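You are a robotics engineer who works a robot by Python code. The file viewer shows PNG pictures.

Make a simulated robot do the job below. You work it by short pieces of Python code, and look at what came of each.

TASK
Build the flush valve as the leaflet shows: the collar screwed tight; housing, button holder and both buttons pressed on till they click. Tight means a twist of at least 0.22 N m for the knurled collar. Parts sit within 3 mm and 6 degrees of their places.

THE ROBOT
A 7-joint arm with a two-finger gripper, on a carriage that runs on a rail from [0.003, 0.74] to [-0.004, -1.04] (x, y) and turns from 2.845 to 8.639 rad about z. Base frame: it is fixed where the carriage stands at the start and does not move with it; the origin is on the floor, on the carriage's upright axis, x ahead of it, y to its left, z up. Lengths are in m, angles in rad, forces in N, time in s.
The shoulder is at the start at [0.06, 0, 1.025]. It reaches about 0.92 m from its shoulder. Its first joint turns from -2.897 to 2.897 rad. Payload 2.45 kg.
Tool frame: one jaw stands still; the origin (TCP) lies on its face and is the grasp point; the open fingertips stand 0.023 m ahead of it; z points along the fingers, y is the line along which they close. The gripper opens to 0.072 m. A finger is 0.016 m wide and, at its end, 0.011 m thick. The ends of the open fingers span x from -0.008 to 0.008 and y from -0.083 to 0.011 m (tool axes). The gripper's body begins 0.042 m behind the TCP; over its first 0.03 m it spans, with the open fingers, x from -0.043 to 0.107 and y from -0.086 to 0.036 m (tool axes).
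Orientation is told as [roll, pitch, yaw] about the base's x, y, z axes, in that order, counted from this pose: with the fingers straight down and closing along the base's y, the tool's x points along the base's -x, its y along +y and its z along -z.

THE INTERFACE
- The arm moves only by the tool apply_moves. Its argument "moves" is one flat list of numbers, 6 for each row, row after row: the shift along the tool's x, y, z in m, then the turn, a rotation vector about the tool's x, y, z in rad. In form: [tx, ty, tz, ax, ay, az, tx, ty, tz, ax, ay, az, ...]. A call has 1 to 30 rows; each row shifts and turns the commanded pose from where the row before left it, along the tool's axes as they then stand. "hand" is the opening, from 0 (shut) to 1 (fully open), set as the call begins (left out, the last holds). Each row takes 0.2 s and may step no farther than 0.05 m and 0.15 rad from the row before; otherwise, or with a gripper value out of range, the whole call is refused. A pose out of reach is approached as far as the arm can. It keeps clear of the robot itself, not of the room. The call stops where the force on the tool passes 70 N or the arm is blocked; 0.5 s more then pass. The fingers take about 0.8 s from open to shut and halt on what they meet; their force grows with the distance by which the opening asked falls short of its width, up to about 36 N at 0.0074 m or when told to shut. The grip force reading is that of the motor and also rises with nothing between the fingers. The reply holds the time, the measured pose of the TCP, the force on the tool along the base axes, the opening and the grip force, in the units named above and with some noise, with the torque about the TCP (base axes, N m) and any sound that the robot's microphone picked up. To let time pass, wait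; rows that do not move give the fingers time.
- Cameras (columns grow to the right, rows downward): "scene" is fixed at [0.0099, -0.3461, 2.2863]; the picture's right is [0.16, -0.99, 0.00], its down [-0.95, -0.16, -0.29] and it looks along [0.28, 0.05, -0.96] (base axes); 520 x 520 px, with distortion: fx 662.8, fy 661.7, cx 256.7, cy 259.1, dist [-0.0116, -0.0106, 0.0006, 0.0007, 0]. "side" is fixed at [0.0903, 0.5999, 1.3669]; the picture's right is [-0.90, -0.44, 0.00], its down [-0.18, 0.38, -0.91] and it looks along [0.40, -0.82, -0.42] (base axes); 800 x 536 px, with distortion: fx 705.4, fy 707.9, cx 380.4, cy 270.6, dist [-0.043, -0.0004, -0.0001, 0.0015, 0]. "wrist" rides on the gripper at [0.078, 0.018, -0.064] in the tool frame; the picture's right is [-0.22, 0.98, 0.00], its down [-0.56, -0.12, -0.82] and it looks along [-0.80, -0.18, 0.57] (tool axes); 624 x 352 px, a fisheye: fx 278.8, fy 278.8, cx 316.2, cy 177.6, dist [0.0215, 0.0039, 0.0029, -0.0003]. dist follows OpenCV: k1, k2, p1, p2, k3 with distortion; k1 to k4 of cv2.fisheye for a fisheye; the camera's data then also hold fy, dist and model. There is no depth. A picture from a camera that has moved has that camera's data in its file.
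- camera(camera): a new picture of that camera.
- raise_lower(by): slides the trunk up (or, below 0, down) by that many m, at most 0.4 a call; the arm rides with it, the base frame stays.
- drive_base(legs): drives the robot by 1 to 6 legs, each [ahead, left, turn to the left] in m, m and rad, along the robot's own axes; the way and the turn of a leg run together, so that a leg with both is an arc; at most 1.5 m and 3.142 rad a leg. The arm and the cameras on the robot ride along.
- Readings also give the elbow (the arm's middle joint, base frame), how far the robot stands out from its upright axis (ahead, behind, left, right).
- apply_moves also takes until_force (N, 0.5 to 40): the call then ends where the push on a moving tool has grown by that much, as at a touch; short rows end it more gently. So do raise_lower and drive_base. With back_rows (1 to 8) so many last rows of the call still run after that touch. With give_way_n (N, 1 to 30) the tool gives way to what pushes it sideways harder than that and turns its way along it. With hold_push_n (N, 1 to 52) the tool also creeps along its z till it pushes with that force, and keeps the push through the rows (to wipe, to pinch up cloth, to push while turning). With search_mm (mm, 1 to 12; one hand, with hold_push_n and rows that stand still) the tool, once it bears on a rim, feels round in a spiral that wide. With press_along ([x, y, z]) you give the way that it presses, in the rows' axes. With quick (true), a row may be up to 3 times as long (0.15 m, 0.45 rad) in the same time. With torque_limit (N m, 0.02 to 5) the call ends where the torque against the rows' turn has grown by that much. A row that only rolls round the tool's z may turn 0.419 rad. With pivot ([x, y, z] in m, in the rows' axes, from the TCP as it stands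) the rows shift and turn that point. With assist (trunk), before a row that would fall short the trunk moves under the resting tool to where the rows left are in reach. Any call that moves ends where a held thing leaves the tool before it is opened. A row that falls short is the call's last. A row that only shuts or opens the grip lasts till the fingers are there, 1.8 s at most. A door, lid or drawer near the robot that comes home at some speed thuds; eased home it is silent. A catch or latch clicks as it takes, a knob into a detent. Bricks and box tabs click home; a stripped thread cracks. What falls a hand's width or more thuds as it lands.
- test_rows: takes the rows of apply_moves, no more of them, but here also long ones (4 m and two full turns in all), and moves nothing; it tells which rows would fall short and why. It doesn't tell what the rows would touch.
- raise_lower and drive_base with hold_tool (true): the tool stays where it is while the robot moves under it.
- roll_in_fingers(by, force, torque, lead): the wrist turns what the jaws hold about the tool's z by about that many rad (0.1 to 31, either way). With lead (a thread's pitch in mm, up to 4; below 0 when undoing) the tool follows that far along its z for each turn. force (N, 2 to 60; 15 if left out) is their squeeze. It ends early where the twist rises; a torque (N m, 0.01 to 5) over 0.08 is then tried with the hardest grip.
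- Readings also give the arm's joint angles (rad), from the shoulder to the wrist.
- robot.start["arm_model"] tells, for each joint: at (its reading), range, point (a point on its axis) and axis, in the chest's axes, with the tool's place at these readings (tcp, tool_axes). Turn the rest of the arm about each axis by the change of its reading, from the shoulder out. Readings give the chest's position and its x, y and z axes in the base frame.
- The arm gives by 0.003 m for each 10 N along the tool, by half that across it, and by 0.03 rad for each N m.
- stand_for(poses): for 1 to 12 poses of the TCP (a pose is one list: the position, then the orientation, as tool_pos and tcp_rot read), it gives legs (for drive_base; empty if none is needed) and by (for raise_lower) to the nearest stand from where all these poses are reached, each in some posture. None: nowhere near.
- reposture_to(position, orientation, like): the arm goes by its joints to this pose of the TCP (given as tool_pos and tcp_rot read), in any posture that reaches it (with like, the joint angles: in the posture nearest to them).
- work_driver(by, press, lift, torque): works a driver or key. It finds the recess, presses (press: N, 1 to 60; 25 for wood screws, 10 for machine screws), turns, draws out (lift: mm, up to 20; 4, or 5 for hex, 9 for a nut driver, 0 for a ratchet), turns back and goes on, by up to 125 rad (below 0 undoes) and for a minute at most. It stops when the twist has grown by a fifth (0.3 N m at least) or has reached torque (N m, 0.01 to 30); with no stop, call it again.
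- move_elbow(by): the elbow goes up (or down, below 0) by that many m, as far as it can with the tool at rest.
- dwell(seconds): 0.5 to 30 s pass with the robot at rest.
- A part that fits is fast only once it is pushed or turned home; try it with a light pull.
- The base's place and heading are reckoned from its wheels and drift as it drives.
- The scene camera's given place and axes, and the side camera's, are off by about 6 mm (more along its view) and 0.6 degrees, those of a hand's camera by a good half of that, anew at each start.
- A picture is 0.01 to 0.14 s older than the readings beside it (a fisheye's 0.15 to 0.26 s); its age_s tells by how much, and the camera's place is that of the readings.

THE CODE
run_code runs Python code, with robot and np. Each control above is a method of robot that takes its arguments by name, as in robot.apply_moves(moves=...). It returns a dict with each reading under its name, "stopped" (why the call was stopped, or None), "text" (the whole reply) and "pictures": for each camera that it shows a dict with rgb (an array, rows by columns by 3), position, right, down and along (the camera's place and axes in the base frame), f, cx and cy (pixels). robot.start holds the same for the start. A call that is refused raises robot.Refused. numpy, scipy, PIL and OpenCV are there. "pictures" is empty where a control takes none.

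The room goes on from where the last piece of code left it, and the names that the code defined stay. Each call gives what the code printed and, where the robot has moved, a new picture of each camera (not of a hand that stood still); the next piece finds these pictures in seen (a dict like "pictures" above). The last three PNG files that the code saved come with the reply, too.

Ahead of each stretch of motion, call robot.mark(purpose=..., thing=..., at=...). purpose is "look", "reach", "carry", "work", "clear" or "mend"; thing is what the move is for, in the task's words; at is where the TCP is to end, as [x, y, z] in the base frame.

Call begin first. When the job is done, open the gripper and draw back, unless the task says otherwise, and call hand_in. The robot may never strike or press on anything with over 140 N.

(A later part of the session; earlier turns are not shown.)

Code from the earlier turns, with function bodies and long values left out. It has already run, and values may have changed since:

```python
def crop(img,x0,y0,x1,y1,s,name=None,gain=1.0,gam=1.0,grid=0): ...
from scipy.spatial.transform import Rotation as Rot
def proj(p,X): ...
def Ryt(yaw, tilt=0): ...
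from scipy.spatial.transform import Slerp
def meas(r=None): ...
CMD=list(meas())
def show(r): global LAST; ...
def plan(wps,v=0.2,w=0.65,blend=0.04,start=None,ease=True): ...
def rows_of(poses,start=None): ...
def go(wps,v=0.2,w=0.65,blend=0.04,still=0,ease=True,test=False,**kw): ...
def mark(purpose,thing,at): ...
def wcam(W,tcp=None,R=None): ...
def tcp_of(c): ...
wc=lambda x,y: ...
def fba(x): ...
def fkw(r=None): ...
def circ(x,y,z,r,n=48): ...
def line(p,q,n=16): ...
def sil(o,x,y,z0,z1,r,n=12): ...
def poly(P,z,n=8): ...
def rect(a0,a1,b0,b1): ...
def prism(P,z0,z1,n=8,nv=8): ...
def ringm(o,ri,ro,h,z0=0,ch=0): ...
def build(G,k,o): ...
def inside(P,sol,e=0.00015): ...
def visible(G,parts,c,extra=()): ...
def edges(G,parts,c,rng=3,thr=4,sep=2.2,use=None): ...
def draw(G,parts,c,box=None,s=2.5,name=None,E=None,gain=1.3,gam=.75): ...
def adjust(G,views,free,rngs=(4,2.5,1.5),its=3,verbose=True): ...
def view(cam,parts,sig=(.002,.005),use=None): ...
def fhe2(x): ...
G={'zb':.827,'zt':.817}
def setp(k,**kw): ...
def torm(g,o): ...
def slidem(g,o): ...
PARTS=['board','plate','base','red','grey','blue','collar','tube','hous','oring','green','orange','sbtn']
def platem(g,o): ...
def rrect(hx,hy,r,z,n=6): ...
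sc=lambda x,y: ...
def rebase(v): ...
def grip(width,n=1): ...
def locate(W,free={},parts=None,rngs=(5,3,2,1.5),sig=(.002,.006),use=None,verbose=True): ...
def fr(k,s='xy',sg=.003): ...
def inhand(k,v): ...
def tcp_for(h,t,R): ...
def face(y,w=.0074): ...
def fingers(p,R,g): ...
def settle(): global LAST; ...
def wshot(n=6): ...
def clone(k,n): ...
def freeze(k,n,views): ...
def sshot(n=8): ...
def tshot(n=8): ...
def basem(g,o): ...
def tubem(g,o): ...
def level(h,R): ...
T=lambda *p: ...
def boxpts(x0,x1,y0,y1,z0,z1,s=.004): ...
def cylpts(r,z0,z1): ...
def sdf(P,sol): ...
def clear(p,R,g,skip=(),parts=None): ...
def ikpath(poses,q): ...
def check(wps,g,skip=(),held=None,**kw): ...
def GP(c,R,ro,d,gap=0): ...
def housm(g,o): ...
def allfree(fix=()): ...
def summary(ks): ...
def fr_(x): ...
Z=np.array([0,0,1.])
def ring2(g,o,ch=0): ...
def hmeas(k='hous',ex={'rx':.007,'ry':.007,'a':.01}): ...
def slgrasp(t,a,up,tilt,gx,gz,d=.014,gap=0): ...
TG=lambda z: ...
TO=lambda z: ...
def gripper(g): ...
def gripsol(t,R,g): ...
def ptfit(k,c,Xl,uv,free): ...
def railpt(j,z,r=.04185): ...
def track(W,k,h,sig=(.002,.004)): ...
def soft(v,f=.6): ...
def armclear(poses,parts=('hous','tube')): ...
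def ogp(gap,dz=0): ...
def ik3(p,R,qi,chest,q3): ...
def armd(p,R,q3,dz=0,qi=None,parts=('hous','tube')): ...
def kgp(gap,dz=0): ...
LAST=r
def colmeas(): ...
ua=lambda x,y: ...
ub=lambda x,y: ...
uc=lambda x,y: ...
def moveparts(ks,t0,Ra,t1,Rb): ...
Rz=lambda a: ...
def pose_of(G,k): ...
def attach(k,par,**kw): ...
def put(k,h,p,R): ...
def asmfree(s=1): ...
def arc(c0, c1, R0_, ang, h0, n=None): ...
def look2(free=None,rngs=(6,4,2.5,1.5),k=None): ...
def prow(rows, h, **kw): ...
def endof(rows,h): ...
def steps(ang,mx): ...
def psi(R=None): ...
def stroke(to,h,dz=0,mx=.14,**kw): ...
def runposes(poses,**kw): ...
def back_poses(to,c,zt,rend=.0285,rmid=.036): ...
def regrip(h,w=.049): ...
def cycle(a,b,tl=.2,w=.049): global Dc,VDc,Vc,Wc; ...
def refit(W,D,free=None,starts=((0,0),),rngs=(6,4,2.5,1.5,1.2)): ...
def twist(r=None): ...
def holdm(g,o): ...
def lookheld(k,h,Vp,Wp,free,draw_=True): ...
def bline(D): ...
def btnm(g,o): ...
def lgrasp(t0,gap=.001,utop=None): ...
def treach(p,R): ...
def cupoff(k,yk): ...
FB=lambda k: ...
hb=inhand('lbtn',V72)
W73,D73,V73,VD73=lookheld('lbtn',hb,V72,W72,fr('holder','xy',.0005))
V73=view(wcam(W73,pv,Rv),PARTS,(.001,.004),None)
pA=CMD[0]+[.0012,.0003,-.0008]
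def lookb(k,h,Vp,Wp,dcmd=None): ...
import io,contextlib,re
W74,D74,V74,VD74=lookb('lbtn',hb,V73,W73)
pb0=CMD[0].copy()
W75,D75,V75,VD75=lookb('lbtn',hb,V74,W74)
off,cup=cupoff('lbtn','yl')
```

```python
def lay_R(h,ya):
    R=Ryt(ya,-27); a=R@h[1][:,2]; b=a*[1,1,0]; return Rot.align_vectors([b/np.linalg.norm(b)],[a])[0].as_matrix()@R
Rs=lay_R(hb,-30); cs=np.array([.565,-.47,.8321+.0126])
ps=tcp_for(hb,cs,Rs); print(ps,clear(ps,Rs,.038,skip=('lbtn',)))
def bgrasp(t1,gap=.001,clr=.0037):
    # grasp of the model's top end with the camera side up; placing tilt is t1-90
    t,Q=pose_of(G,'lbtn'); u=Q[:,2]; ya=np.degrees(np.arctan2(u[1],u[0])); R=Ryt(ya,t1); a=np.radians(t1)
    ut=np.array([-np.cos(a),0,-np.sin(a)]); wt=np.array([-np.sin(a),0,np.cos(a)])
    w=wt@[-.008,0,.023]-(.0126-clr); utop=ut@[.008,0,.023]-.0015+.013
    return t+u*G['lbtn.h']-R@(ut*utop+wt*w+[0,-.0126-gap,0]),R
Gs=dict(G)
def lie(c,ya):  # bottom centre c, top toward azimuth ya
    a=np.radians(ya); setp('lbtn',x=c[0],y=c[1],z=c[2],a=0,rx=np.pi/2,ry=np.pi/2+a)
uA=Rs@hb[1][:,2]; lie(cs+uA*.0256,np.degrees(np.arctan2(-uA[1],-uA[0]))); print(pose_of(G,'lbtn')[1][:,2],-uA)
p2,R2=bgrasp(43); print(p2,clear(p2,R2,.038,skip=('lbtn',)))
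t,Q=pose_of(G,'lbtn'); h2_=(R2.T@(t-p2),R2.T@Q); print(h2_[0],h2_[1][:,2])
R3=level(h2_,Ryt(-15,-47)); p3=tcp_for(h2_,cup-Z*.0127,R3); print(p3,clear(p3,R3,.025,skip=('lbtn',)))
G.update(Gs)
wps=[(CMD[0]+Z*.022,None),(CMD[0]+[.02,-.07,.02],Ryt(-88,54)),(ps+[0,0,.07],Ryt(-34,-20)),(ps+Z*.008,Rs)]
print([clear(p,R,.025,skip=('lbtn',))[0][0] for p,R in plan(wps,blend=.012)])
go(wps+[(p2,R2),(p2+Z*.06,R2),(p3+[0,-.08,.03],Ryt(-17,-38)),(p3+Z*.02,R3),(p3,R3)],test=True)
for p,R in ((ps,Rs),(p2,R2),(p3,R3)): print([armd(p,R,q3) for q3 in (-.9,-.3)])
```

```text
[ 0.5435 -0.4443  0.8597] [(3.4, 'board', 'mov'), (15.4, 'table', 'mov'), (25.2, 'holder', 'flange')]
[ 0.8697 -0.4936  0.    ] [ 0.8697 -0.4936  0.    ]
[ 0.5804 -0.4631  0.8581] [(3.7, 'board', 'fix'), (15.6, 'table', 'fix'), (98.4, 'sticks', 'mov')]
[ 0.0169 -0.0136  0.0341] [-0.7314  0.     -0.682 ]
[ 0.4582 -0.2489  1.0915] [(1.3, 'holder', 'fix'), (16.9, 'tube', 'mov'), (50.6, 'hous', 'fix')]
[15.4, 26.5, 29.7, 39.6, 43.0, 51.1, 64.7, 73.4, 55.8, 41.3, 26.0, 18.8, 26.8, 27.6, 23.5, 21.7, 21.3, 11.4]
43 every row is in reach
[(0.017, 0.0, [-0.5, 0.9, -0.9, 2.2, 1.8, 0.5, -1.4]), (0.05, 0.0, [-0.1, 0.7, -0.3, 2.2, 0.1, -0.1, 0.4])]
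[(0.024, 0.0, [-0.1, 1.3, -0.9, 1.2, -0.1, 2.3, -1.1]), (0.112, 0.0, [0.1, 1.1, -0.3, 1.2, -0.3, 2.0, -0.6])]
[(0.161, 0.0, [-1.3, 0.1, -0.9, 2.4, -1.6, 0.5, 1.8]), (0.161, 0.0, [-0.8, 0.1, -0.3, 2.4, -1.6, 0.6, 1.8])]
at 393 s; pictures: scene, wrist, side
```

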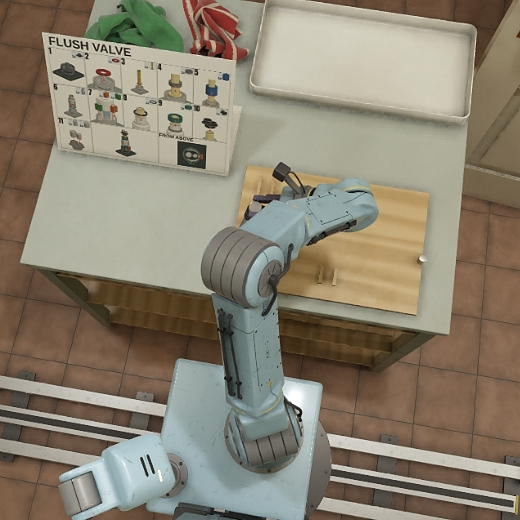

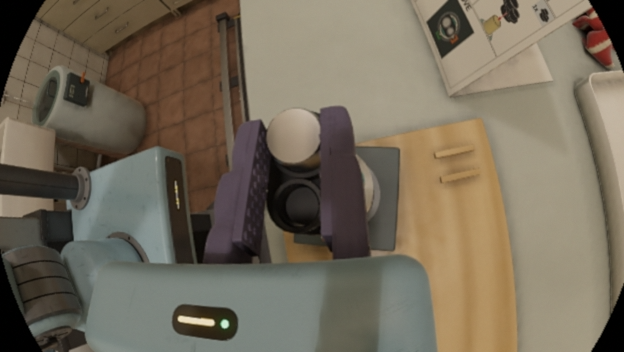

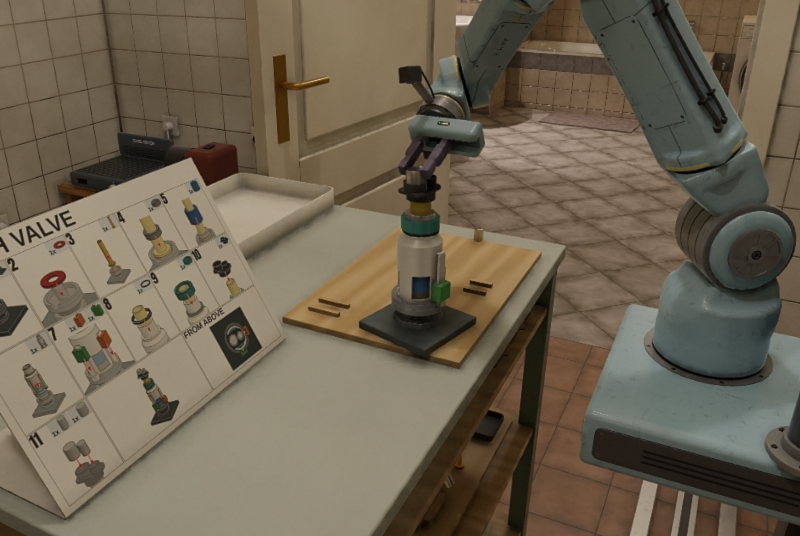

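```python
for ya,cs in ((5,[.615,-.575]),(20,[.615,-.55]),(-15,[.62,-.59])):
    Rs=lay_R(hb,ya); cs=np.r_[cs,.8321+.0126]; ps=tcp_for(hb,cs,Rs)
    uA=Rs@hb[1][:,2]; lie(cs+uA*.0256,np.degrees(np.arctan2(-uA[1],-uA[0]))); p2,R2=bgrasp(43)
    print(ya,clear(ps,Rs,.038,skip=('lbtn','board','table')),clear(p2,R2,.038,skip=('lbtn','board','table')))
    for p,R in ((ps,Rs),(p2,R2)): print('   ',[armd(p,R,q3,parts=('hous','tube','holder')) for q3 in (-.9,-.3)])
    G.update(Gs)
for ya in (15,35,55,75):
    R3=level(h2_,Ryt(ya,-47)); p3=tcp_for(h2_,cup-Z*.0127,R3); print(ya,clear(p3,R3,.025,skip=('lbtn',)),[armd(p3,R3,q3,qi=np.array([0,.4,-.3,2.1,.8,.9,-1.5])) for q3 in (-.6,-.1)])
```

```text
5 [(55.8, 'sbtn', 'body'), (86.0, 'sticks', 'cam'), (189.4, 'plate', 'cam')] [(79.8, 'tray', 'flange'), (108.9, 'sbtn', 'mov'), (180.2, 'sticks', 'fix')]
    [(0.094, 0.0, [-0.1, 1.0, -0.9, 1.9, 1.4, 1.0, -2.1]), (0.178, 0.0, [0.2, 0.8, -0.3, 1.9, 1.4, 0.5, -2.0])]
    [(0.044, 0.0, [0.0, 1.4, -0.9, 0.7, -0.5, 2.4, -1.6]), (0.084, 0.0, [0.2, 1.3, -0.3, 0.7, -0.9, 2.3, -1.3])]
20 [(62.2, 'sbtn', 'cam'), (100.9, 'sticks', 'cam'), (188.5, 'plate', 'body')] [(87.3, 'tray', 'flange'), (127.0, 'sbtn', 'mov'), (165.8, 'sticks', 'fix')]
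    [(0.094, 0.0, [-0.1, 1.0, -0.9, 1.9, 1.3, 1.2, -2.4]), (0.18, 0.0, [0.3, 0.8, -0.3, 1.9, 1.2, 0.6, -2.2])]
    [(-0.013, 0.0, [-0.1, 1.4, -0.9, 0.9, -0.3, 2.1, -1.6]), (0.057, 0.0, [0.1, 1.2, -0.3, 0.9, -0.8, 2.0, -1.3])]
-15 [(41.8, 'sbtn', 'body'), (64.6, 'sticks', 'cam'), (151.1, 'plate', 'cam')] [(74.9, 'tray', 'flange'), (99.5, 'sbtn', 'mov'), (198.0, 'sticks', 'fix')]
    [(0.081, 0.0, [-0.2, 1.0, -0.9, 1.9, 1.5, 0.8, -1.7]), (0.157, 0.0, [0.2, 0.8, -0.3, 1.9, 1.5, 0.3, -1.7])]
    [(0.107, 0.09, [0.2, 1.5, -0.8, 0.4, -0.7, 2.9, -1.6]), (0.126, 0.071, [0.3, 1.5, -0.3, 0.3, -1.1, 2.9, -1.5])]
15 [(1.3, 'holder', 'fix'), (16.7, 'tube', 'mov'), (50.2, 'hous', 'mov')] [(0.155, 0.032, [-0.8, -0.0, -0.6, 2.4, 2.9, 0.1, -2.9]), (0.156, 0.013, [-0.3, -0.0, -0.1, 2.4, 2.9, 0.1, -2.9])]
35 [(1.3, 'holder', 'fix'), (16.8, 'tube', 'mov'), (50.0, 'hous', 'mov')] [(0.154, 0.0, [-0.7, -0.0, -0.6, 2.4, 1.5, 0.5, -2.1]), (0.154, 0.0, [-0.2, -0.0, -0.1, 2.4, 1.5, 0.5, -2.1])]
55 [(1.3, 'holder', 'fix'), (16.8, 'tube', 'mov'), (50.0, 'hous', 'mov')] [(0.152, 0.0, [-0.5, 0.1, -0.6, 2.3, 1.1, 0.9, -2.3]), (0.152, 0.0, [-0.0, 0.1, -0.1, 2.3, 1.1, 0.8, -2.3])]
75 [(1.4, 'holder', 'fix'), (17.0, 'tube', 'mov'), (50.0, 'hous', 'mov')] [(0.151, 0.0, [-0.4, 0.2, -0.6, 2.2, 0.8, 1.3, -2.6]), (0.151, 0.0, [0.0, 0.2, -0.1, 2.2, 0.7, 1.2, -2.5])]
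at 393 s; pictures: none, as the robot has not moved
```

```python
res=[]
for ya in (-80,-60,-10,5,20,40):
  for cs in ([.52,-.54],[.55,-.57],[.575,-.60],[.56,-.52],[.59,-.62]):
    Rs=lay_R(hb,ya); cs=np.r_[cs,.8321+.0126]; ps=tcp_for(hb,cs,Rs)
    uA=Rs@hb[1][:,2]; lie(cs+uA*.0256,np.degrees(np.arctan2(-uA[1],-uA[0]))); p2,R2=bgrasp(43)
    c1=min(clear(ps,Rs,.038,skip=('lbtn','board','table'))[0],clear(p2,R2,.038,skip=('lbtn','board','table'))[0])
    A=[armd(p,R,q3,parts=('hous','tube','holder')) for p,R in ((ps,Rs),(p2,R2)) for q3 in (-.9,-.3)]
    print(ya,cs[:2],c1,[a[0] for a in A],'err',max(a[1] for a in A),'q4',[a[2][3] for a in A[::2]],'q6',[a[2][5] for a in A])
    G.update(Gs)
```

```text
-80 [ 0.52 -0.54] (33.4, 'plate', 'cam') [0.009, 0.055, 0.082, 0.188] err 0.0 q4 [2.0, 1.5] q6 [0.4, 0.4, 2.2, 1.7]
-80 [ 0.55 -0.57] (16.2, 'sbtn', 'body') [0.028, 0.083, 0.095, 0.185] err 0.0 q4 [1.9, 1.3] q6 [0.5, 0.4, 2.3, 1.8]
-80 [ 0.575 -0.6  ] (24.6, 'sbtn', 'body') [0.043, 0.108, 0.118, 0.187] err 0.0 q4 [1.8, 1.1] q6 [0.5, 0.5, 2.4, 2.0]
-80 [ 0.56 -0.52] (49.4, 'sbtn', 'body') [0.004, 0.046, 0.066, 0.167] err 0.0 q4 [1.9, 1.4] q6 [0.5, 0.5, 2.2, 1.7]
-80 [ 0.59 -0.62] (43.2, 'sbtn', 'body') [0.051, 0.122, 0.139, 0.191] err 0.0 q4 [1.7, 0.9] q6 [0.6, 0.5, 2.5, 2.1]
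-60 [ 0.52 -0.54] (23.4, 'sbtn', 'body') [0.018, 0.064, 0.065, 0.166] err 0.0 q4 [2.1, 1.4] q6 [0.3, -0.2, 2.2, 1.8]
-60 [ 0.55 -0.57] (20.5, 'sbtn', 'body') [0.034, 0.089, 0.084, 0.165] err 0.0 q4 [2.0, 1.1] q6 [0.4, 0.2, 2.4, 2.0]
-60 [ 0.575 -0.6  ] (42.5, 'sbtn', 'mov') [0.05, 0.114, 0.115, 0.17] err 0.0 q4 [1.9, 0.9] q6 [0.4, 0.2, 2.6, 2.2]
-60 [ 0.56 -0.52] (28.0, 'plate', 'cam') [0.002, 0.046, 0.052, 0.145] err 0.0 q4 [2.0, 1.2] q6 [0.4, 0.2, 2.3, 1.9]
-60 [ 0.59 -0.62] (43.1, 'sbtn', 'mov') [0.059, 0.129, 0.146, 0.178] err 0.0 q4 [1.8, 0.6] q6 [0.5, 0.2, 2.8, 2.4]
-10 [ 0.52 -0.54] (31.5, 'sticks', 'cam') [0.085, 0.144, 0.019, 0.116] err 0.0 q4 [2.3, 1.3] q6 [0.9, 0.4, 2.0, 1.8]
-10 [ 0.55 -0.57] (32.5, 'sbtn', 'mov') [0.094, 0.161, 0.027, 0.111] err 0.0 q4 [2.1, 1.1] q6 [0.9, 0.4, 2.2, 2.0]
-10 [ 0.575 -0.6  ] (24.3, 'sbtn', 'mov') [0.103, 0.181, 0.061, 0.116] err 0.0 q4 [2.0, 0.8] q6 [0.9, 0.4, 2.4, 2.2]
-10 [ 0.56 -0.52] (27.8, 'sticks', 'cam') [0.06, 0.116, 0.003, 0.09] err 0.0 q4 [2.2, 1.1] q6 [0.8, 0.3, 2.2, 2.0]
-10 [ 0.59 -0.62] (31.1, 'sbtn', 'body') [0.106, 0.193, 0.097, 0.127] err 0.0 q4 [1.9, 0.6] q6 [0.9, 0.4, 2.6, 2.5]
5 [ 0.52 -0.54] (46.2, 'sbtn', 'body') [0.105, 0.171, 0.013, 0.104] err 0.0 q4 [2.2, 1.4] q6 [1.0, 0.5, 1.8, 1.7]
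5 [ 0.55 -0.57] (25.8, 'sbtn', 'mov') [0.112, 0.187, 0.01, 0.101] err 0.0 q4 [2.1, 1.2] q6 [1.0, 0.5, 2.0, 1.9]
5 [ 0.575 -0.6  ] (29.7, 'sbtn', 'body') [0.117, 0.205, 0.031, 0.101] err 0.0 q4 [2.0, 0.9] q6 [1.1, 0.5, 2.1, 2.1]
5 [ 0.56 -0.52] (38.9, 'sticks', 'cam') [0.08, 0.143, -0.003, 0.08] err 0.0 q4 [2.2, 1.2] q6 [1.0, 0.5, 2.0, 1.9]
5 [ 0.59 -0.62] (34.8, 'sbtn', 'body') [0.118, 0.216, 0.058, 0.107] err 0.0 q4 [1.9, 0.8] q6 [1.1, 0.6, 2.3, 2.2]
20 [ 0.52 -0.54] (31.4, 'sbtn', 'body') [0.122, 0.195, 0.012, 0.093] err 0.0 q4 [2.2, 1.5] q6 [1.2, 0.6, 1.6, 1.6]
20 [ 0.55 -0.57] (28.1, 'sbtn', 'mov') [0.124, 0.21, 0.007, 0.096] err 0.0 q4 [2.0, 1.3] q6 [1.2, 0.7, 1.7, 1.7]
20 [ 0.575 -0.6  ] (32.1, 'sbtn', 'body') [0.124, 0.225, 0.008, 0.093] err 0.0 q4 [1.9, 1.1] q6 [1.2, 0.7, 1.8, 1.8]
20 [ 0.56 -0.52] (43.9, 'sbtn', 'body') [0.097, 0.167, -0.001, 0.073] err 0.0 q4 [2.1, 1.3] q6 [1.1, 0.6, 1.8, 1.7]
20 [ 0.59 -0.62] (31.4, 'sbtn', 'cam') [0.12, 0.225, 0.023, 0.094] err 0.0 q4 [1.8, 1.0] q6 [1.2, 0.7, 1.9, 1.9]
40 [ 0.52 -0.54] (30.8, 'sbtn', 'body') [0.132, 0.219, 0.012, 0.073] err 0.0 q4 [2.1, 1.6] q6 [1.3, 0.8, 1.3, 1.3]
40 [ 0.55 -0.57] (32.2, 'sbtn', 'body') [0.128, 0.232, 0.011, 0.089] err 0.0 q4 [1.9, 1.5] q6 [1.4, 0.8, 1.4, 1.4]
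40 [ 0.575 -0.6  ] (32.2, 'sbtn', 'body') [0.122, 0.227, 0.007, 0.094] err 0.0 q4 [1.8, 1.3] q6 [1.4, 0.9, 1.4, 1.5]
40 [ 0.56 -0.52] (60.7, 'sbtn', 'body') [0.109, 0.193, 0.003, 0.066] err 0.0 q4 [2.0, 1.5] q6 [1.3, 0.8, 1.4, 1.5]
40 [ 0.59 -0.62] (31.8, 'sbtn', 'body') [0.121, 0.225, 0.005, 0.094] err 0.0 q4 [1.7, 1.2] q6 [1.4, 0.9, 1.5, 1.5]
at 393 s; pictures: none, as the robot has not moved
```

```python
Rs=lay_R(hb,15); cs=np.array([.555,-.525,.8321+.0126]); ps=tcp_for(hb,cs,Rs)
soft(V75,.5)
P=plan([(CMD[0]+Z*.02,None)],v=.03,ease=False)
P+=plan([(CMD[0]+[.025,-.10,.03],Ryt(-82,52)),(ps+[0,0,.075],Ryt(5,-18)),(ps+Z*.009,Rs)],blend=.03,start=P[-1])
print([clear(p,R,.025,skip=('lbtn',))[0][0] for p,R in P]); print([(p+R@hb[0]).round(3).tolist() for p,R in P][:9])
print(robot.test_rows(moves=[float(x) for x in rows_of(P).ravel()])['text'])
mark('mend','large button',ps)
runposes(P)
print(armd(*CMD,LAST['joint angles'][2],parts=('hous','tube','holder')))
W76=wshot(); D76=sshot(); put('lbtn',hb,*meas()); oth=[p for p in PARTS if p!='lbtn']
V76=view(wcam(W76),PARTS,(.002,.005),oth); adjust(G,[V76],{},rngs=(6,4,2.5,1.5)); put('lbtn',hb,*tcp_of(V76['c'])); print(pose_of(G,'lbtn')[0],pose_of(G,'lbtn')[1][:,2])
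draw(G,PARTS,V76['c'],(0,0,624,260),2,'w.png')
u=proj(D76,cs[None])[0].astype(int); draw(G,PARTS,D76,(u[0]-35,u[1]-45,u[0]+45,u[1]+25),11,'d.png')
```

```text
vis-cmd [-1.5  0.5  0. ] [-0.57  0.23 -0.08]
[10.3, 15.3, 20.3, 25.3, 26.1, 28.3, 51.0, 72.1, 79.3, 85.8, 92.6, 101.4, 111.9, 107.6, 105.2, 106.4, 113.1, 125.3, 114.1, 102.3, 90.9, 76.5, 48.2, 21.3, 12.4]
[[0.469, -0.266, 1.065], [0.469, -0.266, 1.07], [0.469, -0.266, 1.075], [0.469, -0.266, 1.08], [0.471, -0.277, 1.081], [0.477, -0.308, 1.083], [0.486, -0.349, 1.086], [0.492, -0.378, 1.081], [0.496, -0.393, 1.069]]
every row is in reach
tool_pos: [0.5213, -0.5226, 0.8682] | tcp_rot: [-0.005, -0.474, 0.264] | wrist_force: [0.3, 0.0, -0.2] | moment: [0.04, 0.05, 0.01] | finger_gap: 0.0241 | grasp_force: 35.8 | joint angles: [0.422, 0.674, -0.038, 2.128, 1.566, 0.379, -2.419] | joints allow a turn about the tool's z of: [5.411, -0.524] | chest position: [-0.0024, -0.3542, 1.0281]
   meas-cmd mm [-0.3 -0.6 -0.5] deg [-0.21 -0.19 -0.  ]
(0.18, 0.0, [0.4, 0.7, -0.0, 2.1, 1.5, 0.4, -2.4])

  view 0 [-0.4 -1.8 -0.4  3.1 -4.9  2.4] sd [0.3 0.7 0.2 0.9 1.2 2.1] (129, 0.31)
[ 0.5556 -0.5262  0.8521] [-0.9638 -0.2667 -0.0078]
at 399 s; pictures: scene, wrist, side, w.png, d.png
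```

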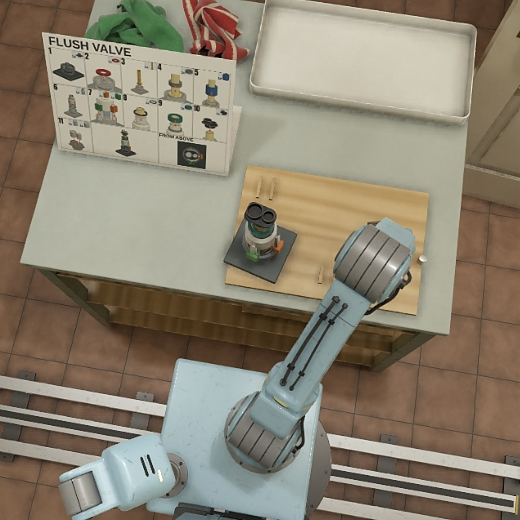

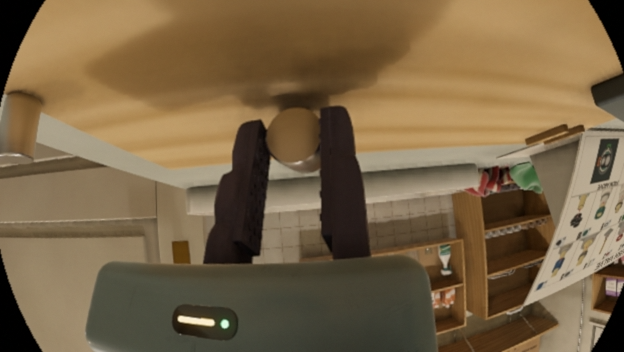

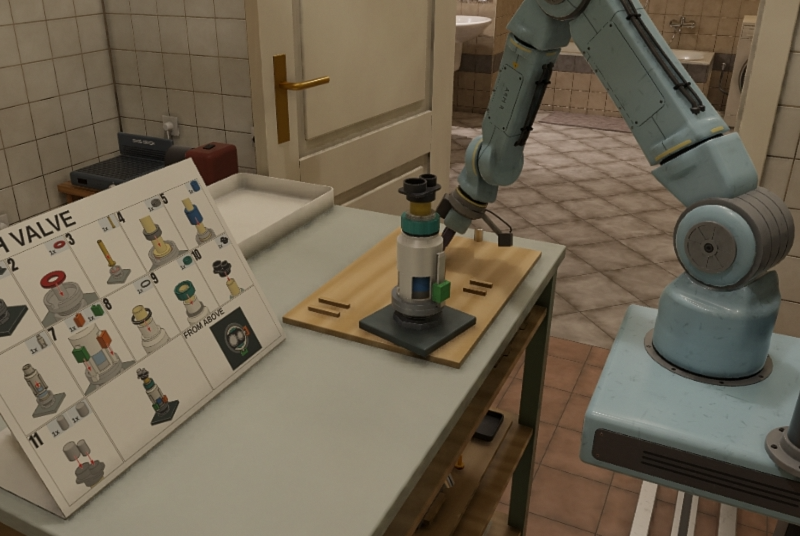

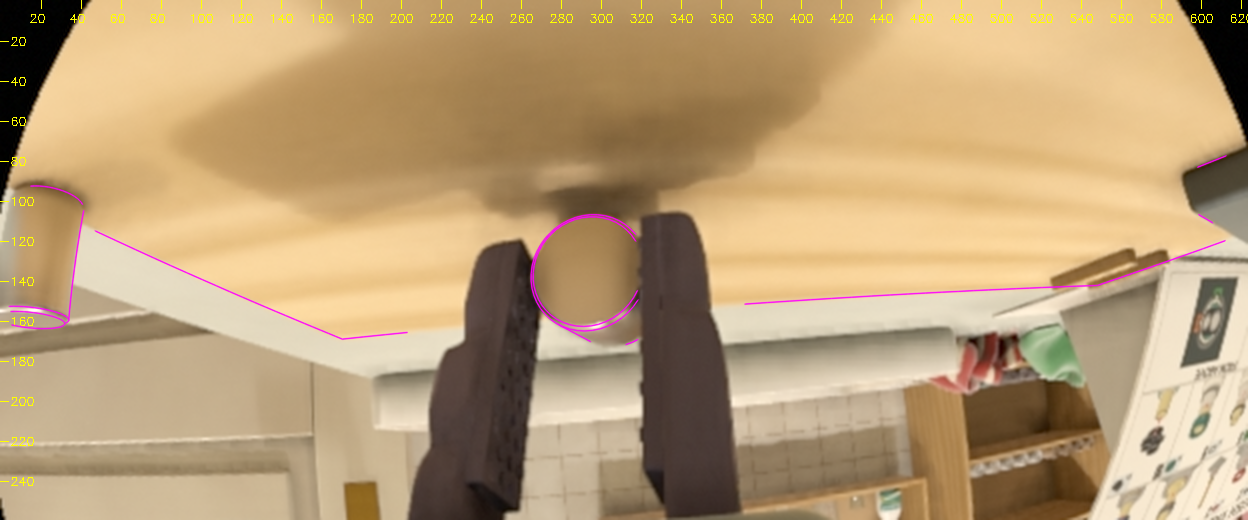

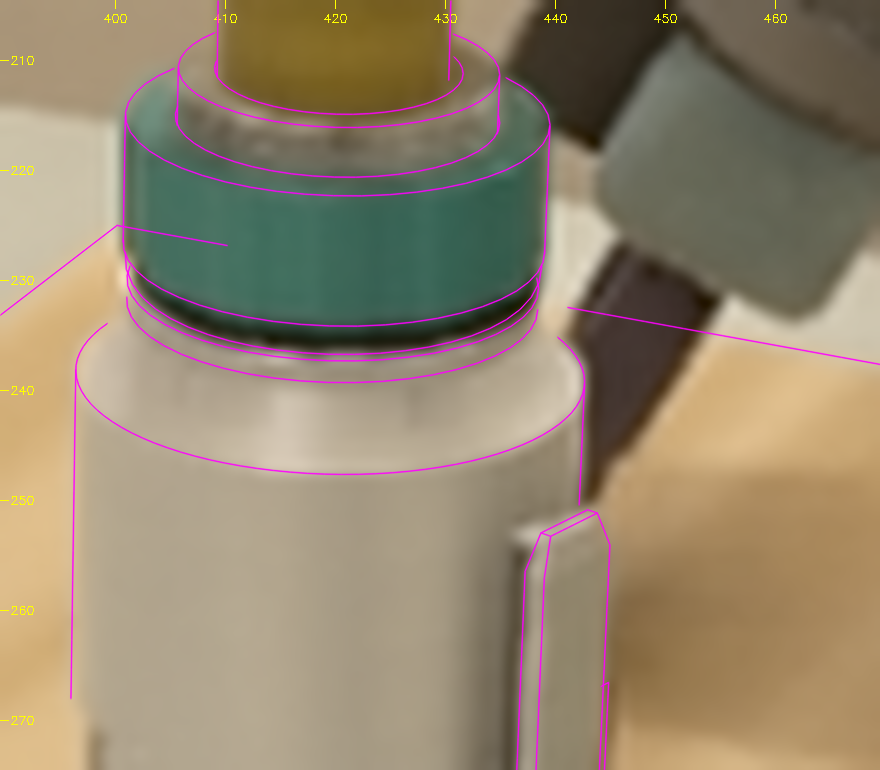

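```python
mark('mend','large button',CMD[0]-Z*.0074)
r=go([(CMD[0]-Z*.0085,None)],v=.007,blend=.0003,until_force=3)
runposes([(CMD[0]+CMD[1]@[0,.0005,0],CMD[1])]*2,hand=.0275/.072)
W77=wshot(); pv=tcp_of(V76['c'])[0]+W77['tcp']-W76['tcp']; Rv=tcp_of(V76['c'])[1]; put('lbtn',hb,pv,Rv)
V77=view(wcam(W77,pv,Rv),PARTS,(.002,.005),oth); adjust(G,[V77],{},rngs=(4,2.5,1.5)); put('lbtn',hb,*tcp_of(V77['c'])); print(pose_of(G,'lbtn')[0])
draw(G,PARTS,V77['c'],(200,40,380,200),5,'w.png')
```

```text
STOPPED stopped in row 9: the force on the tool changed by as much as was asked; the commanded pose now lies on the row's line, as far along as the tool got
tool_pos: [0.5204, -0.5236, 0.8604] | tcp_rot: [-0.004, -0.474, 0.262] | wrist_force: [-0.4, -0.3, 0.4] | moment: [-0.01, 0.01, 0.02] | finger_gap: 0.0241 | grasp_force: 35.3 | joint angles: [0.417, 0.691, -0.045, 2.129, 1.618, 0.387, -2.475] | joints allow a turn about the tool's z of: [6.283, -0.524] | chest position: [-0.0024, -0.3544, 1.0281] | stopped in row 9: the force on the tool changed by as much as was asked; the commanded pose now lies on the row's line, as far along as the tool got
   meas-cmd mm [0. 0. 0.] deg [-0.16 -0.18 -0.09]
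tool_pos: [0.5204, -0.521, 0.8598] | tcp_rot: [-0.005, -0.474, 0.262] | wrist_force: [-0.7, 1.0, -0.1] | moment: [0.01, -0.01, -0.04] | finger_gap: 0.0279 | grasp_force: 0.0 | joint angles: [0.415, 0.691, -0.047, 2.131, 1.621, 0.387, -2.478] | joints allow a turn about the tool's z of: [6.283, -0.524] | chest position: [-0.0024, -0.3545, 1.0281]
   meas-cmd mm [ 0.1  2.1 -0.6] deg [-0.21 -0.19 -0.12]

  view 0 [1.4 0.4 0.2 0.1 1.5 1.7] sd [0.3 0.7 0.2 0.8 1.2 2. ] (123, 0.28)
[ 0.5549 -0.5249  0.8451]
at 403 s; pictures: scene, wrist, side, w.png
```

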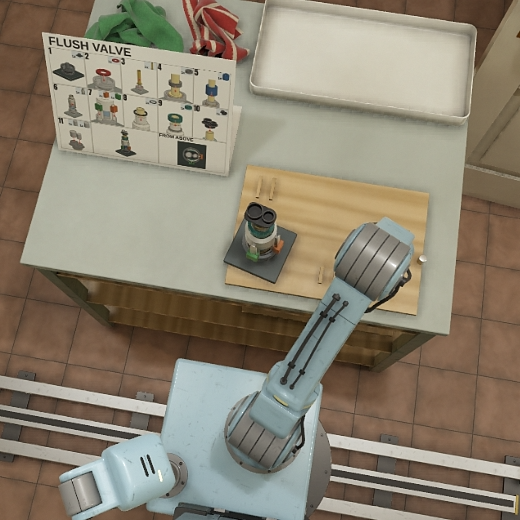

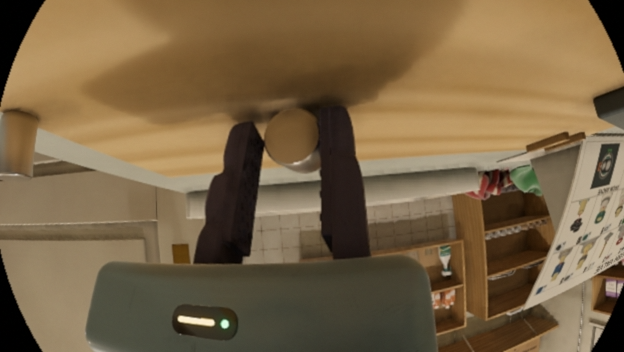

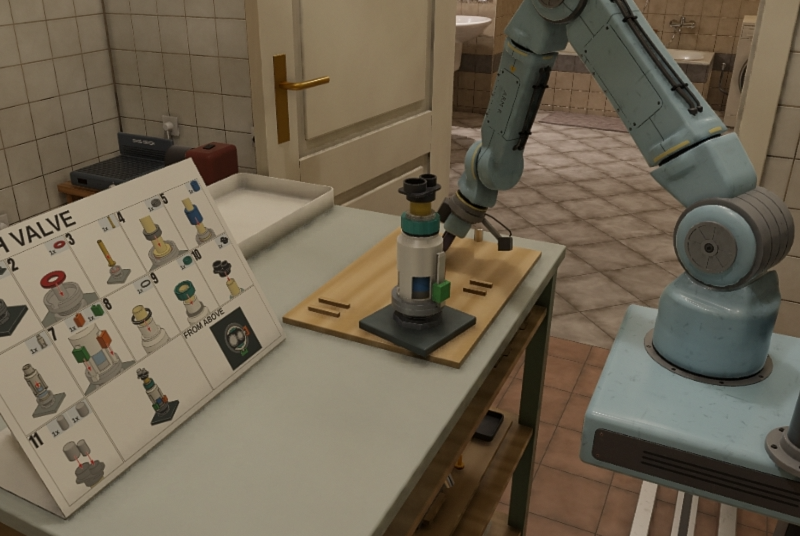

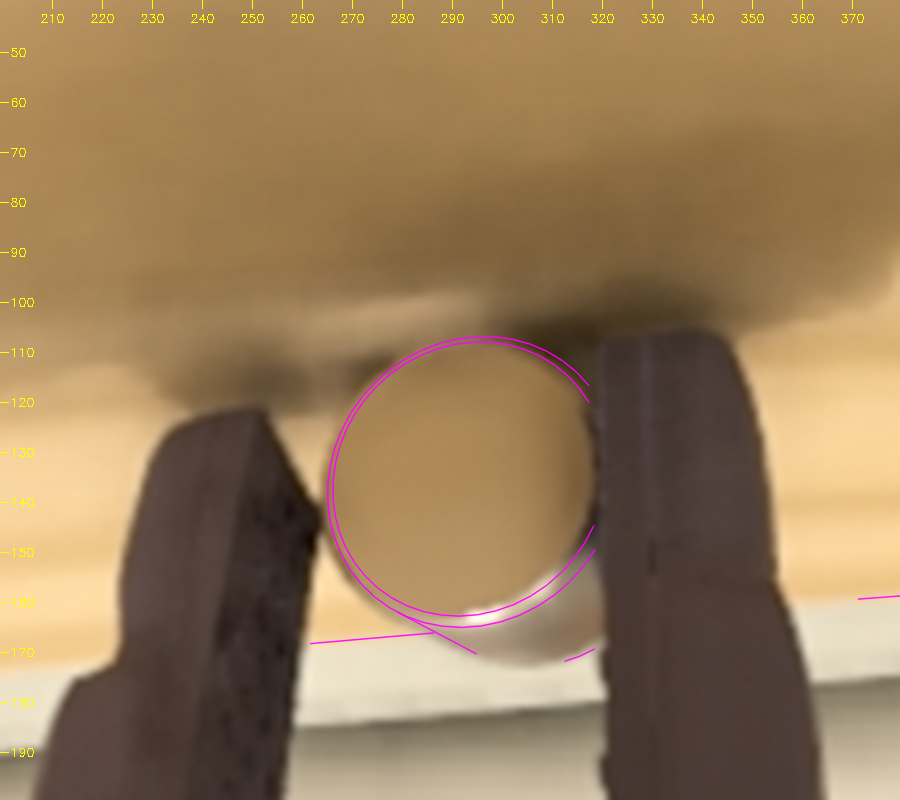

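```python
soft(V77,.8)
t,Q=pose_of(G,'lbtn'); t=t+CMD[1]@[0,-.001,0]; uA=Q[:,2]*[1,1,0]; t[2]=.8321+.0126
lie(t+uA*.0256,np.degrees(np.arctan2(-uA[1],-uA[0])))
p2,R2=bgrasp(43,gap=.006); p2=p2+Z*.004
tip=np.array([0,0,.023]); a0=CMD[0]+CMD[1]@[0,.006,0]+Z*.004+CMD[1]@tip; a1=p2+R2@tip
sl=Slerp([0,1],Rot.from_matrix([CMD[1],R2])); ss=np.cumsum(steps(1,.115))
P=[(CMD[0]+CMD[1]@[0,.001,0]+Z*.001,CMD[1]),(a0-CMD[1]@tip,CMD[1])]
for s in np.clip(ss,0,1):
    R=sl(s).as_matrix(); P.append((a0*(1-s)+a1*s-R@tip,R))
print([clear(p,R,.042)[0][:2] for p,R in P]); print(robot.test_rows(moves=[float(x) for x in rows_of(P).ravel()])['text'])
mark('mend','large button',p2)
runposes(P,hand=.042/.072)
print(armd(*CMD,LAST['joint angles'][2],parts=('hous','tube','holder')))
W78=wshot(10); V78=locate(W78,{**fr('lbtn','xy',.002),'lbtn.ry':.04},rngs=(6,4,2.5,1.5)); inhand('lbtn',V78)
pd,Rd=bgrasp(43,gap=.001); p,R=tcp_of(V78['c']); print('to go',(pd-p)*1e3,np.degrees(Rot.from_matrix(Rd@R.T).as_rotvec()))
draw(G,PARTS,V78['c'],(200,20,380,180),5,'w.png'); crop(W78['rgbf'],230,30,340,150,8,'d.png',gain=1.3,gam=.8)
```

```text
vis-cmd [ 1.1  1.1 -0.5] [ 0.02 -0.37  0.14]
[(0.8, 'lbtn'), (5.9, 'lbtn'), (5.9, 'lbtn'), (5.9, 'lbtn'), (5.9, 'lbtn'), (5.9, 'lbtn'), (5.9, 'lbtn'), (5.9, 'lbtn'), (5.9, 'lbtn'), (5.9, 'lbtn'), (6.0, 'lbtn'), (6.0, 'lbtn')]
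every row is in reach
tool_pos: [0.5603, -0.5052, 0.8612] | tcp_rot: [0.002, 0.756, 0.262] | wrist_force: [-0.4, 0.1, -0.5] | moment: [0.01, 0.04, 0.02] | finger_gap: 0.0418 | grasp_force: 0.0 | joint angles: [-0.182, 1.194, -0.733, 1.274, -0.323, 1.806, -1.323] | joints allow a turn about the tool's z of: [5.585, -2.094] | chest position: [-0.002, -0.3546, 1.0285]
   meas-cmd mm [ 0.5  0.  -0.9] deg [-0.    0.33 -0.63]
(0.025, 0.0, [-0.2, 1.2, -0.7, 1.3, -0.3, 1.8, -1.3])
lbtn.x 530.5(0.2); lbtn.y -532.2(0.5); lbtn.ry 1842.3(9.3)
  view 0 [ 0.1 -0.5 -0.5  1.5 -0.6 -2.3] sd [0.4 0.8 0.2 2.3 2.7 1.1] (110, 0.13)
in hand [ 15.18 -18.13  36.21] axis [-0.7282  0.0075 -0.6853] xdir [0.0041 1.     0.0066]
to go [ 0.7832 -4.1709 -2.6317] [-0.0431 -0.2824  0.4296]
at 406 s; pictures: scene, wrist, side, w.png, d.png
```

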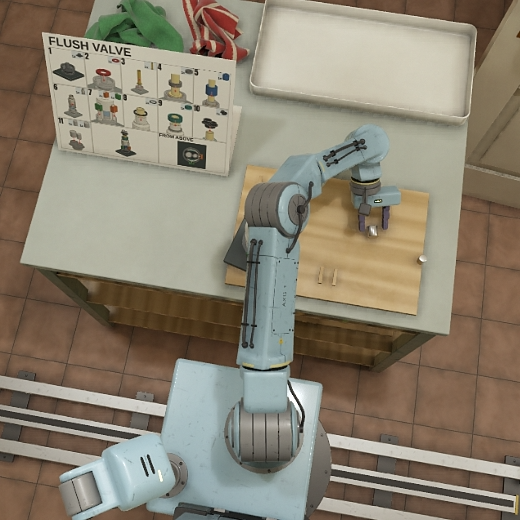

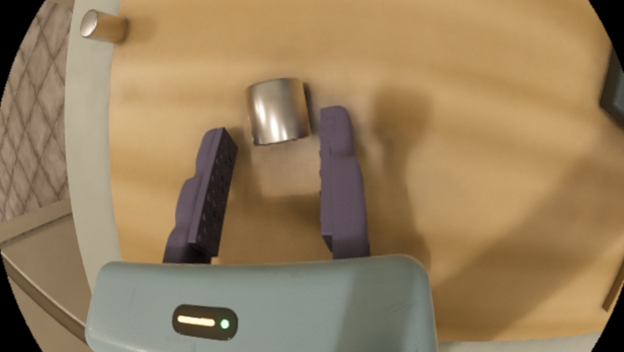

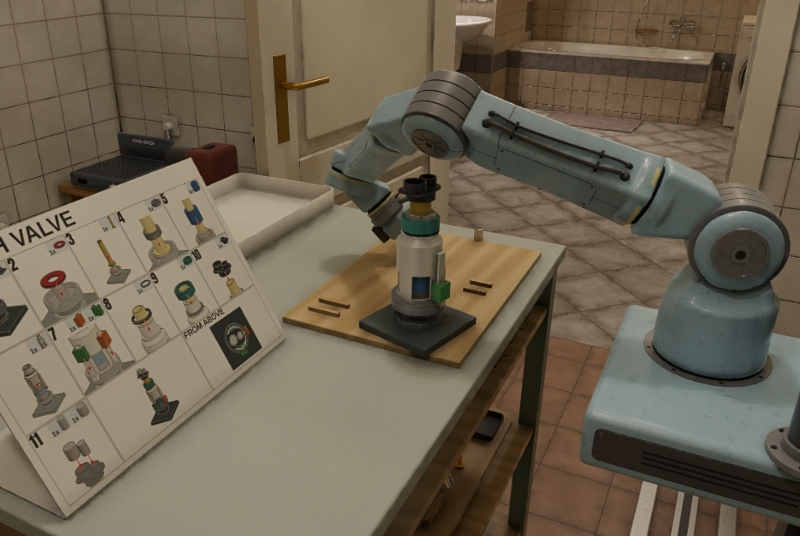

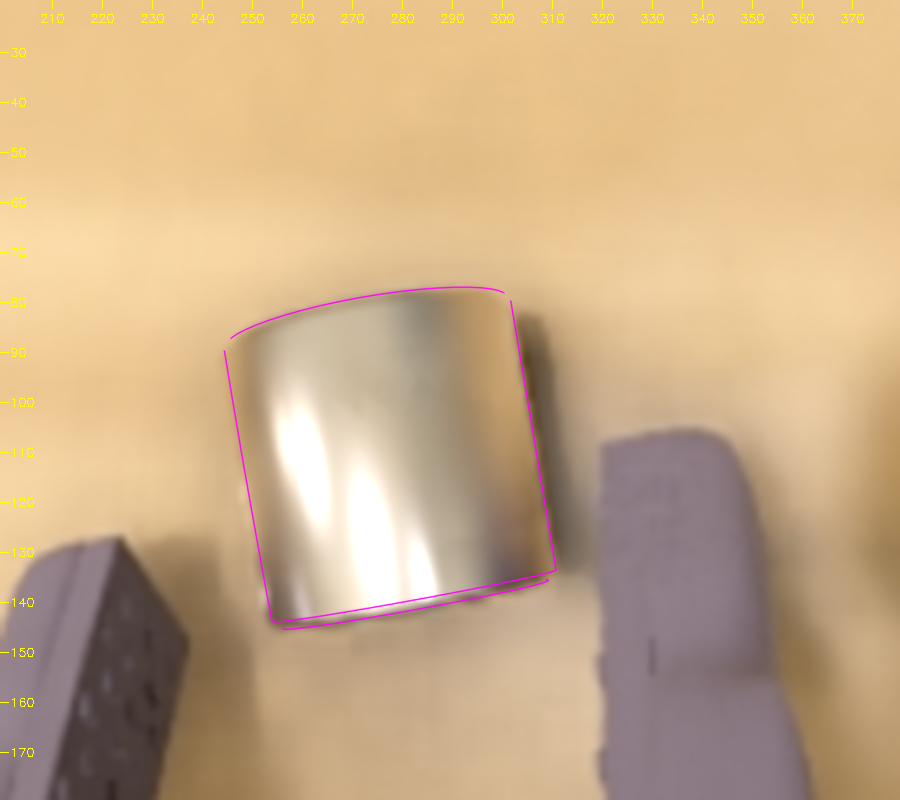

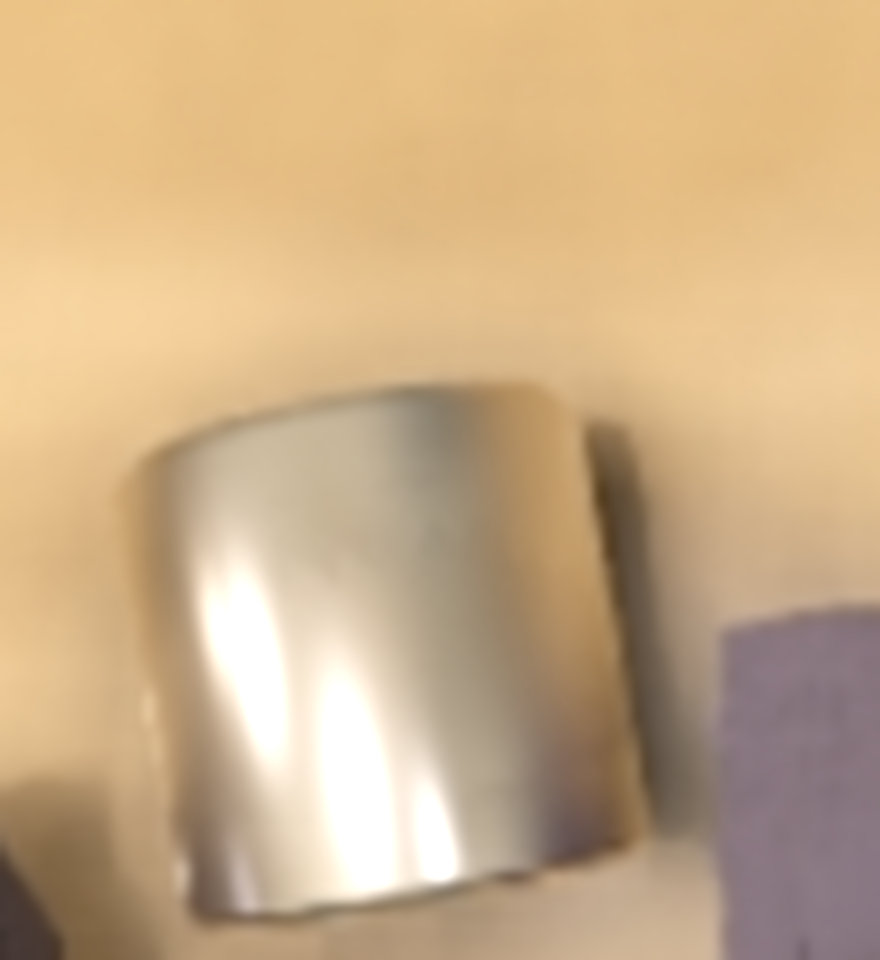

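```python
print(LAST['elbow'])
mark('mend','large button',CMD[0])
r=robot.move_elbow(by=0.04); show(r); print(r['elbow'])
print(armd(*CMD,LAST['joint angles'][2],parts=('hous','tube','holder')))
W79=wshot(8); V79=locate(W79,{**fr('lbtn','xy',.001),'lbtn.ry':.02},rngs=(6,4,2.5,1.5)); inhand('lbtn',V79)
pd,Rd=bgrasp(43,gap=.001); p,R=tcp_of(V79['c']); print('to go',(pd-p)*1e3,np.degrees(Rot.from_matrix(Rd@R.T).as_rotvec()))
```

```text
[0.4445, -0.3122, 1.151]
tool_pos: [0.5604, -0.5056, 0.8615] | tcp_rot: [-0.001, 0.755, 0.265] | wrist_force: [-0.5, 0.8, -0.9] | moment: [0.04, -0.01, 0.03] | finger_gap: 0.0418 | grasp_force: 0.1 | joint angles: [0.042, 1.082, -0.269, 1.274, -0.667, 1.778, -1.025] | chest position: [-0.0021, -0.3547, 1.0288]
   meas-cmd mm [ 0.6 -0.4 -0.6] deg [-0.11  0.24 -0.34]
[0.4334, -0.3829, 1.1861]
(0.083, 0.0, [0.0, 1.1, -0.3, 1.3, -0.7, 1.8, -1.0])
lbtn.x 529.9(0.2); lbtn.y -532.1(0.5); lbtn.ry 1840.8(9.4)
  view 0 [ 0.1 -0.4  1.1  4.3  3.5  2. ] sd [0.4 0.7 0.2 2.2 2.8 1.1] (117, 0.27)
in hand [ 14.18 -18.23  37.64] axis [-0.726   0.0017 -0.6876] xdir [-0.0028  1.      0.0054]
to go [ 0.6463 -4.4582 -4.3043] [-0.2046 -0.5173  0.0945]
at 408 s; pictures: scene, wrist, side
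```

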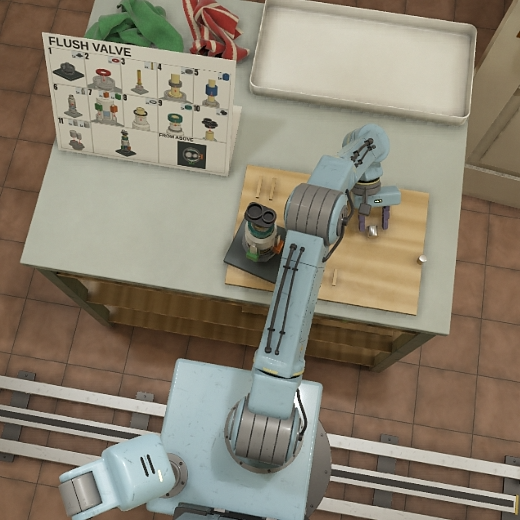

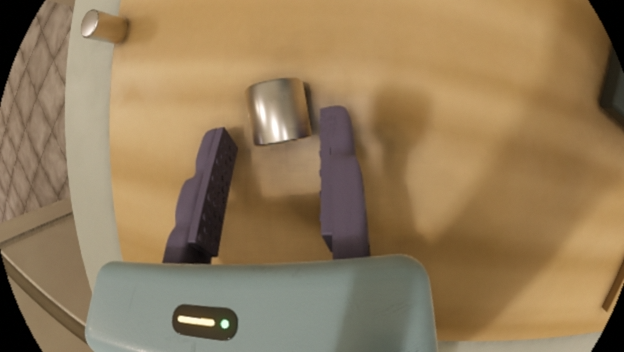

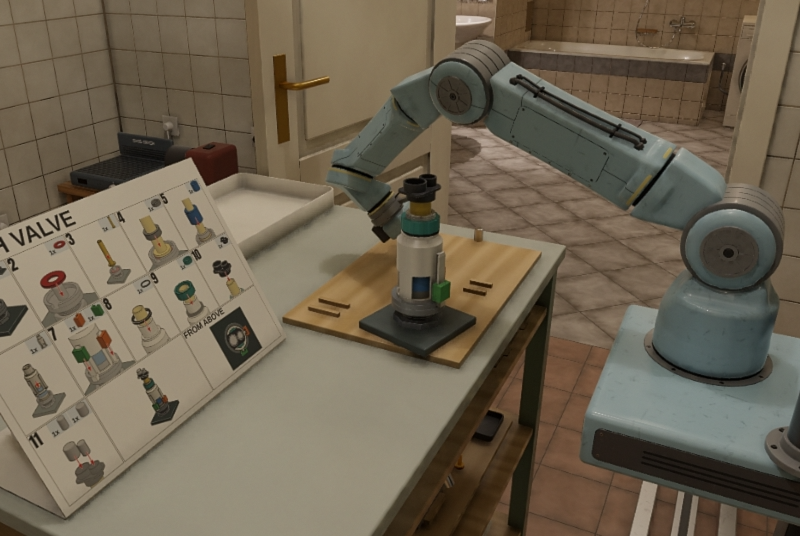

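```python
p=CMD[0]+[.0008,-.0040,-.0028]
mark('mend','large button',p)
go([(p,None)],v=.01,blend=.0003,hand=.035/.072)
r=runposes([(CMD[0],CMD[1])]*3,hand=.015/.072)
W80=wshot(8); V80=locate(W80,{**fr('lbtn','xy',.002),'lbtn.z':.0004,'lbtn.ry':.02},rngs=(6,4,2.5,1.5)); hb=inhand('lbtn',V80); print(LAST['finger_gap'],LAST['grasp_force'])
draw(G,PARTS,V80['c'],(200,20,380,180),5,'w.png')
R3=level(hb,Ryt(50,-47)); p3=tcp_for(hb,cup-Z*.0127,R3); print(clear(p3,R3,.025,skip=('lbtn',)))
pp=tcp_for(hb,cup+Z*.009,R3)
wps=[(CMD[0]+Z*.05,Ryt(16,38)),(np.array([.52,-.44,1.06]),Ryt(35,-15)),(pp+[0,-.055,.02],Ryt(48,-43)),(pp+Z*.008,R3),(pp,R3)]
P=plan(wps,blend=.03)
print([clear(p,R,.025,skip=('lbtn',))[0][0] for p,R in P]); print([(p+R@hb[0]).round(3).tolist() for p,R in P][-7:])
print(robot.test_rows(moves=[float(x) for x in rows_of(P).ravel()])['text'])
```

```text
tool_pos: [0.5594, -0.5095, 0.859] | tcp_rot: [0.002, 0.755, 0.275] | wrist_force: [0.4, 0.1, -1.1] | moment: [-0.02, 0.0, 0.01] | finger_gap: 0.0346 | grasp_force: 0.0 | joint angles: [0.045, 1.087, -0.271, 1.272, -0.667, 1.77, -1.031] | joints allow a turn about the tool's z of: [5.585, -2.269] | chest position: [-0.0022, -0.3546, 1.0289]
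   meas-cmd mm [-1.2 -0.3 -0.3] deg [0.01 0.27 0.12]
tool_pos: [0.5594, -0.5096, 0.8591] | tcp_rot: [0.002, 0.755, 0.273] | wrist_force: [0.9, 0.5, 0.9] | mean force: [0.11, -0.07, 0.32] | moment: [0.0, 0.01, -0.02] | finger_gap: 0.0239 | grasp_force: 31.4 | joint angles: [0.045, 1.087, -0.271, 1.272, -0.668, 1.77, -1.031] | joints allow a turn about the tool's z of: [5.585, -2.269] | chest position: [-0.0021, -0.3545, 1.0289]
   meas-cmd mm [-1.2 -0.4 -0.2] deg [0.01 0.27 0.  ]
lbtn.x 529.2(0.2); lbtn.y -530.6(0.5); lbtn.z 844.9(0.4); lbtn.ry 1841.5(10.6)
  view 0 [ 1.  -0.7  1.6  4.2  7.   4.2] sd [0.4 0.8 0.2 2.4 2.9 1.2] (109, 0.27)
in hand [ 14.73 -11.76  35.44] axis [-0.7244 -0.0051 -0.6893] xdir [-0.0088  1.      0.0018]
0.0239 31.2
[(0.6, 'holder', 'fix'), (16.2, 'tube', 'mov'), (49.4, 'hous', 'fix')]
[14.4, 41.0, 66.6, 85.2, 104.0, 123.5, 140.8, 135.8, 128.6, 121.5, 97.0, 67.4, 45.0, 36.5, 36.4, 29.1, 22.3]
[[0.511, -0.424, 1.037], [0.498, -0.394, 1.054], [0.484, -0.364, 1.072], [0.472, -0.332, 1.088], [0.467, -0.297, 1.091], [0.468, -0.269, 1.084], [0.468, -0.266, 1.078]]
every row is in reach
at 411 s; pictures: scene, wrist, side, w.png
```

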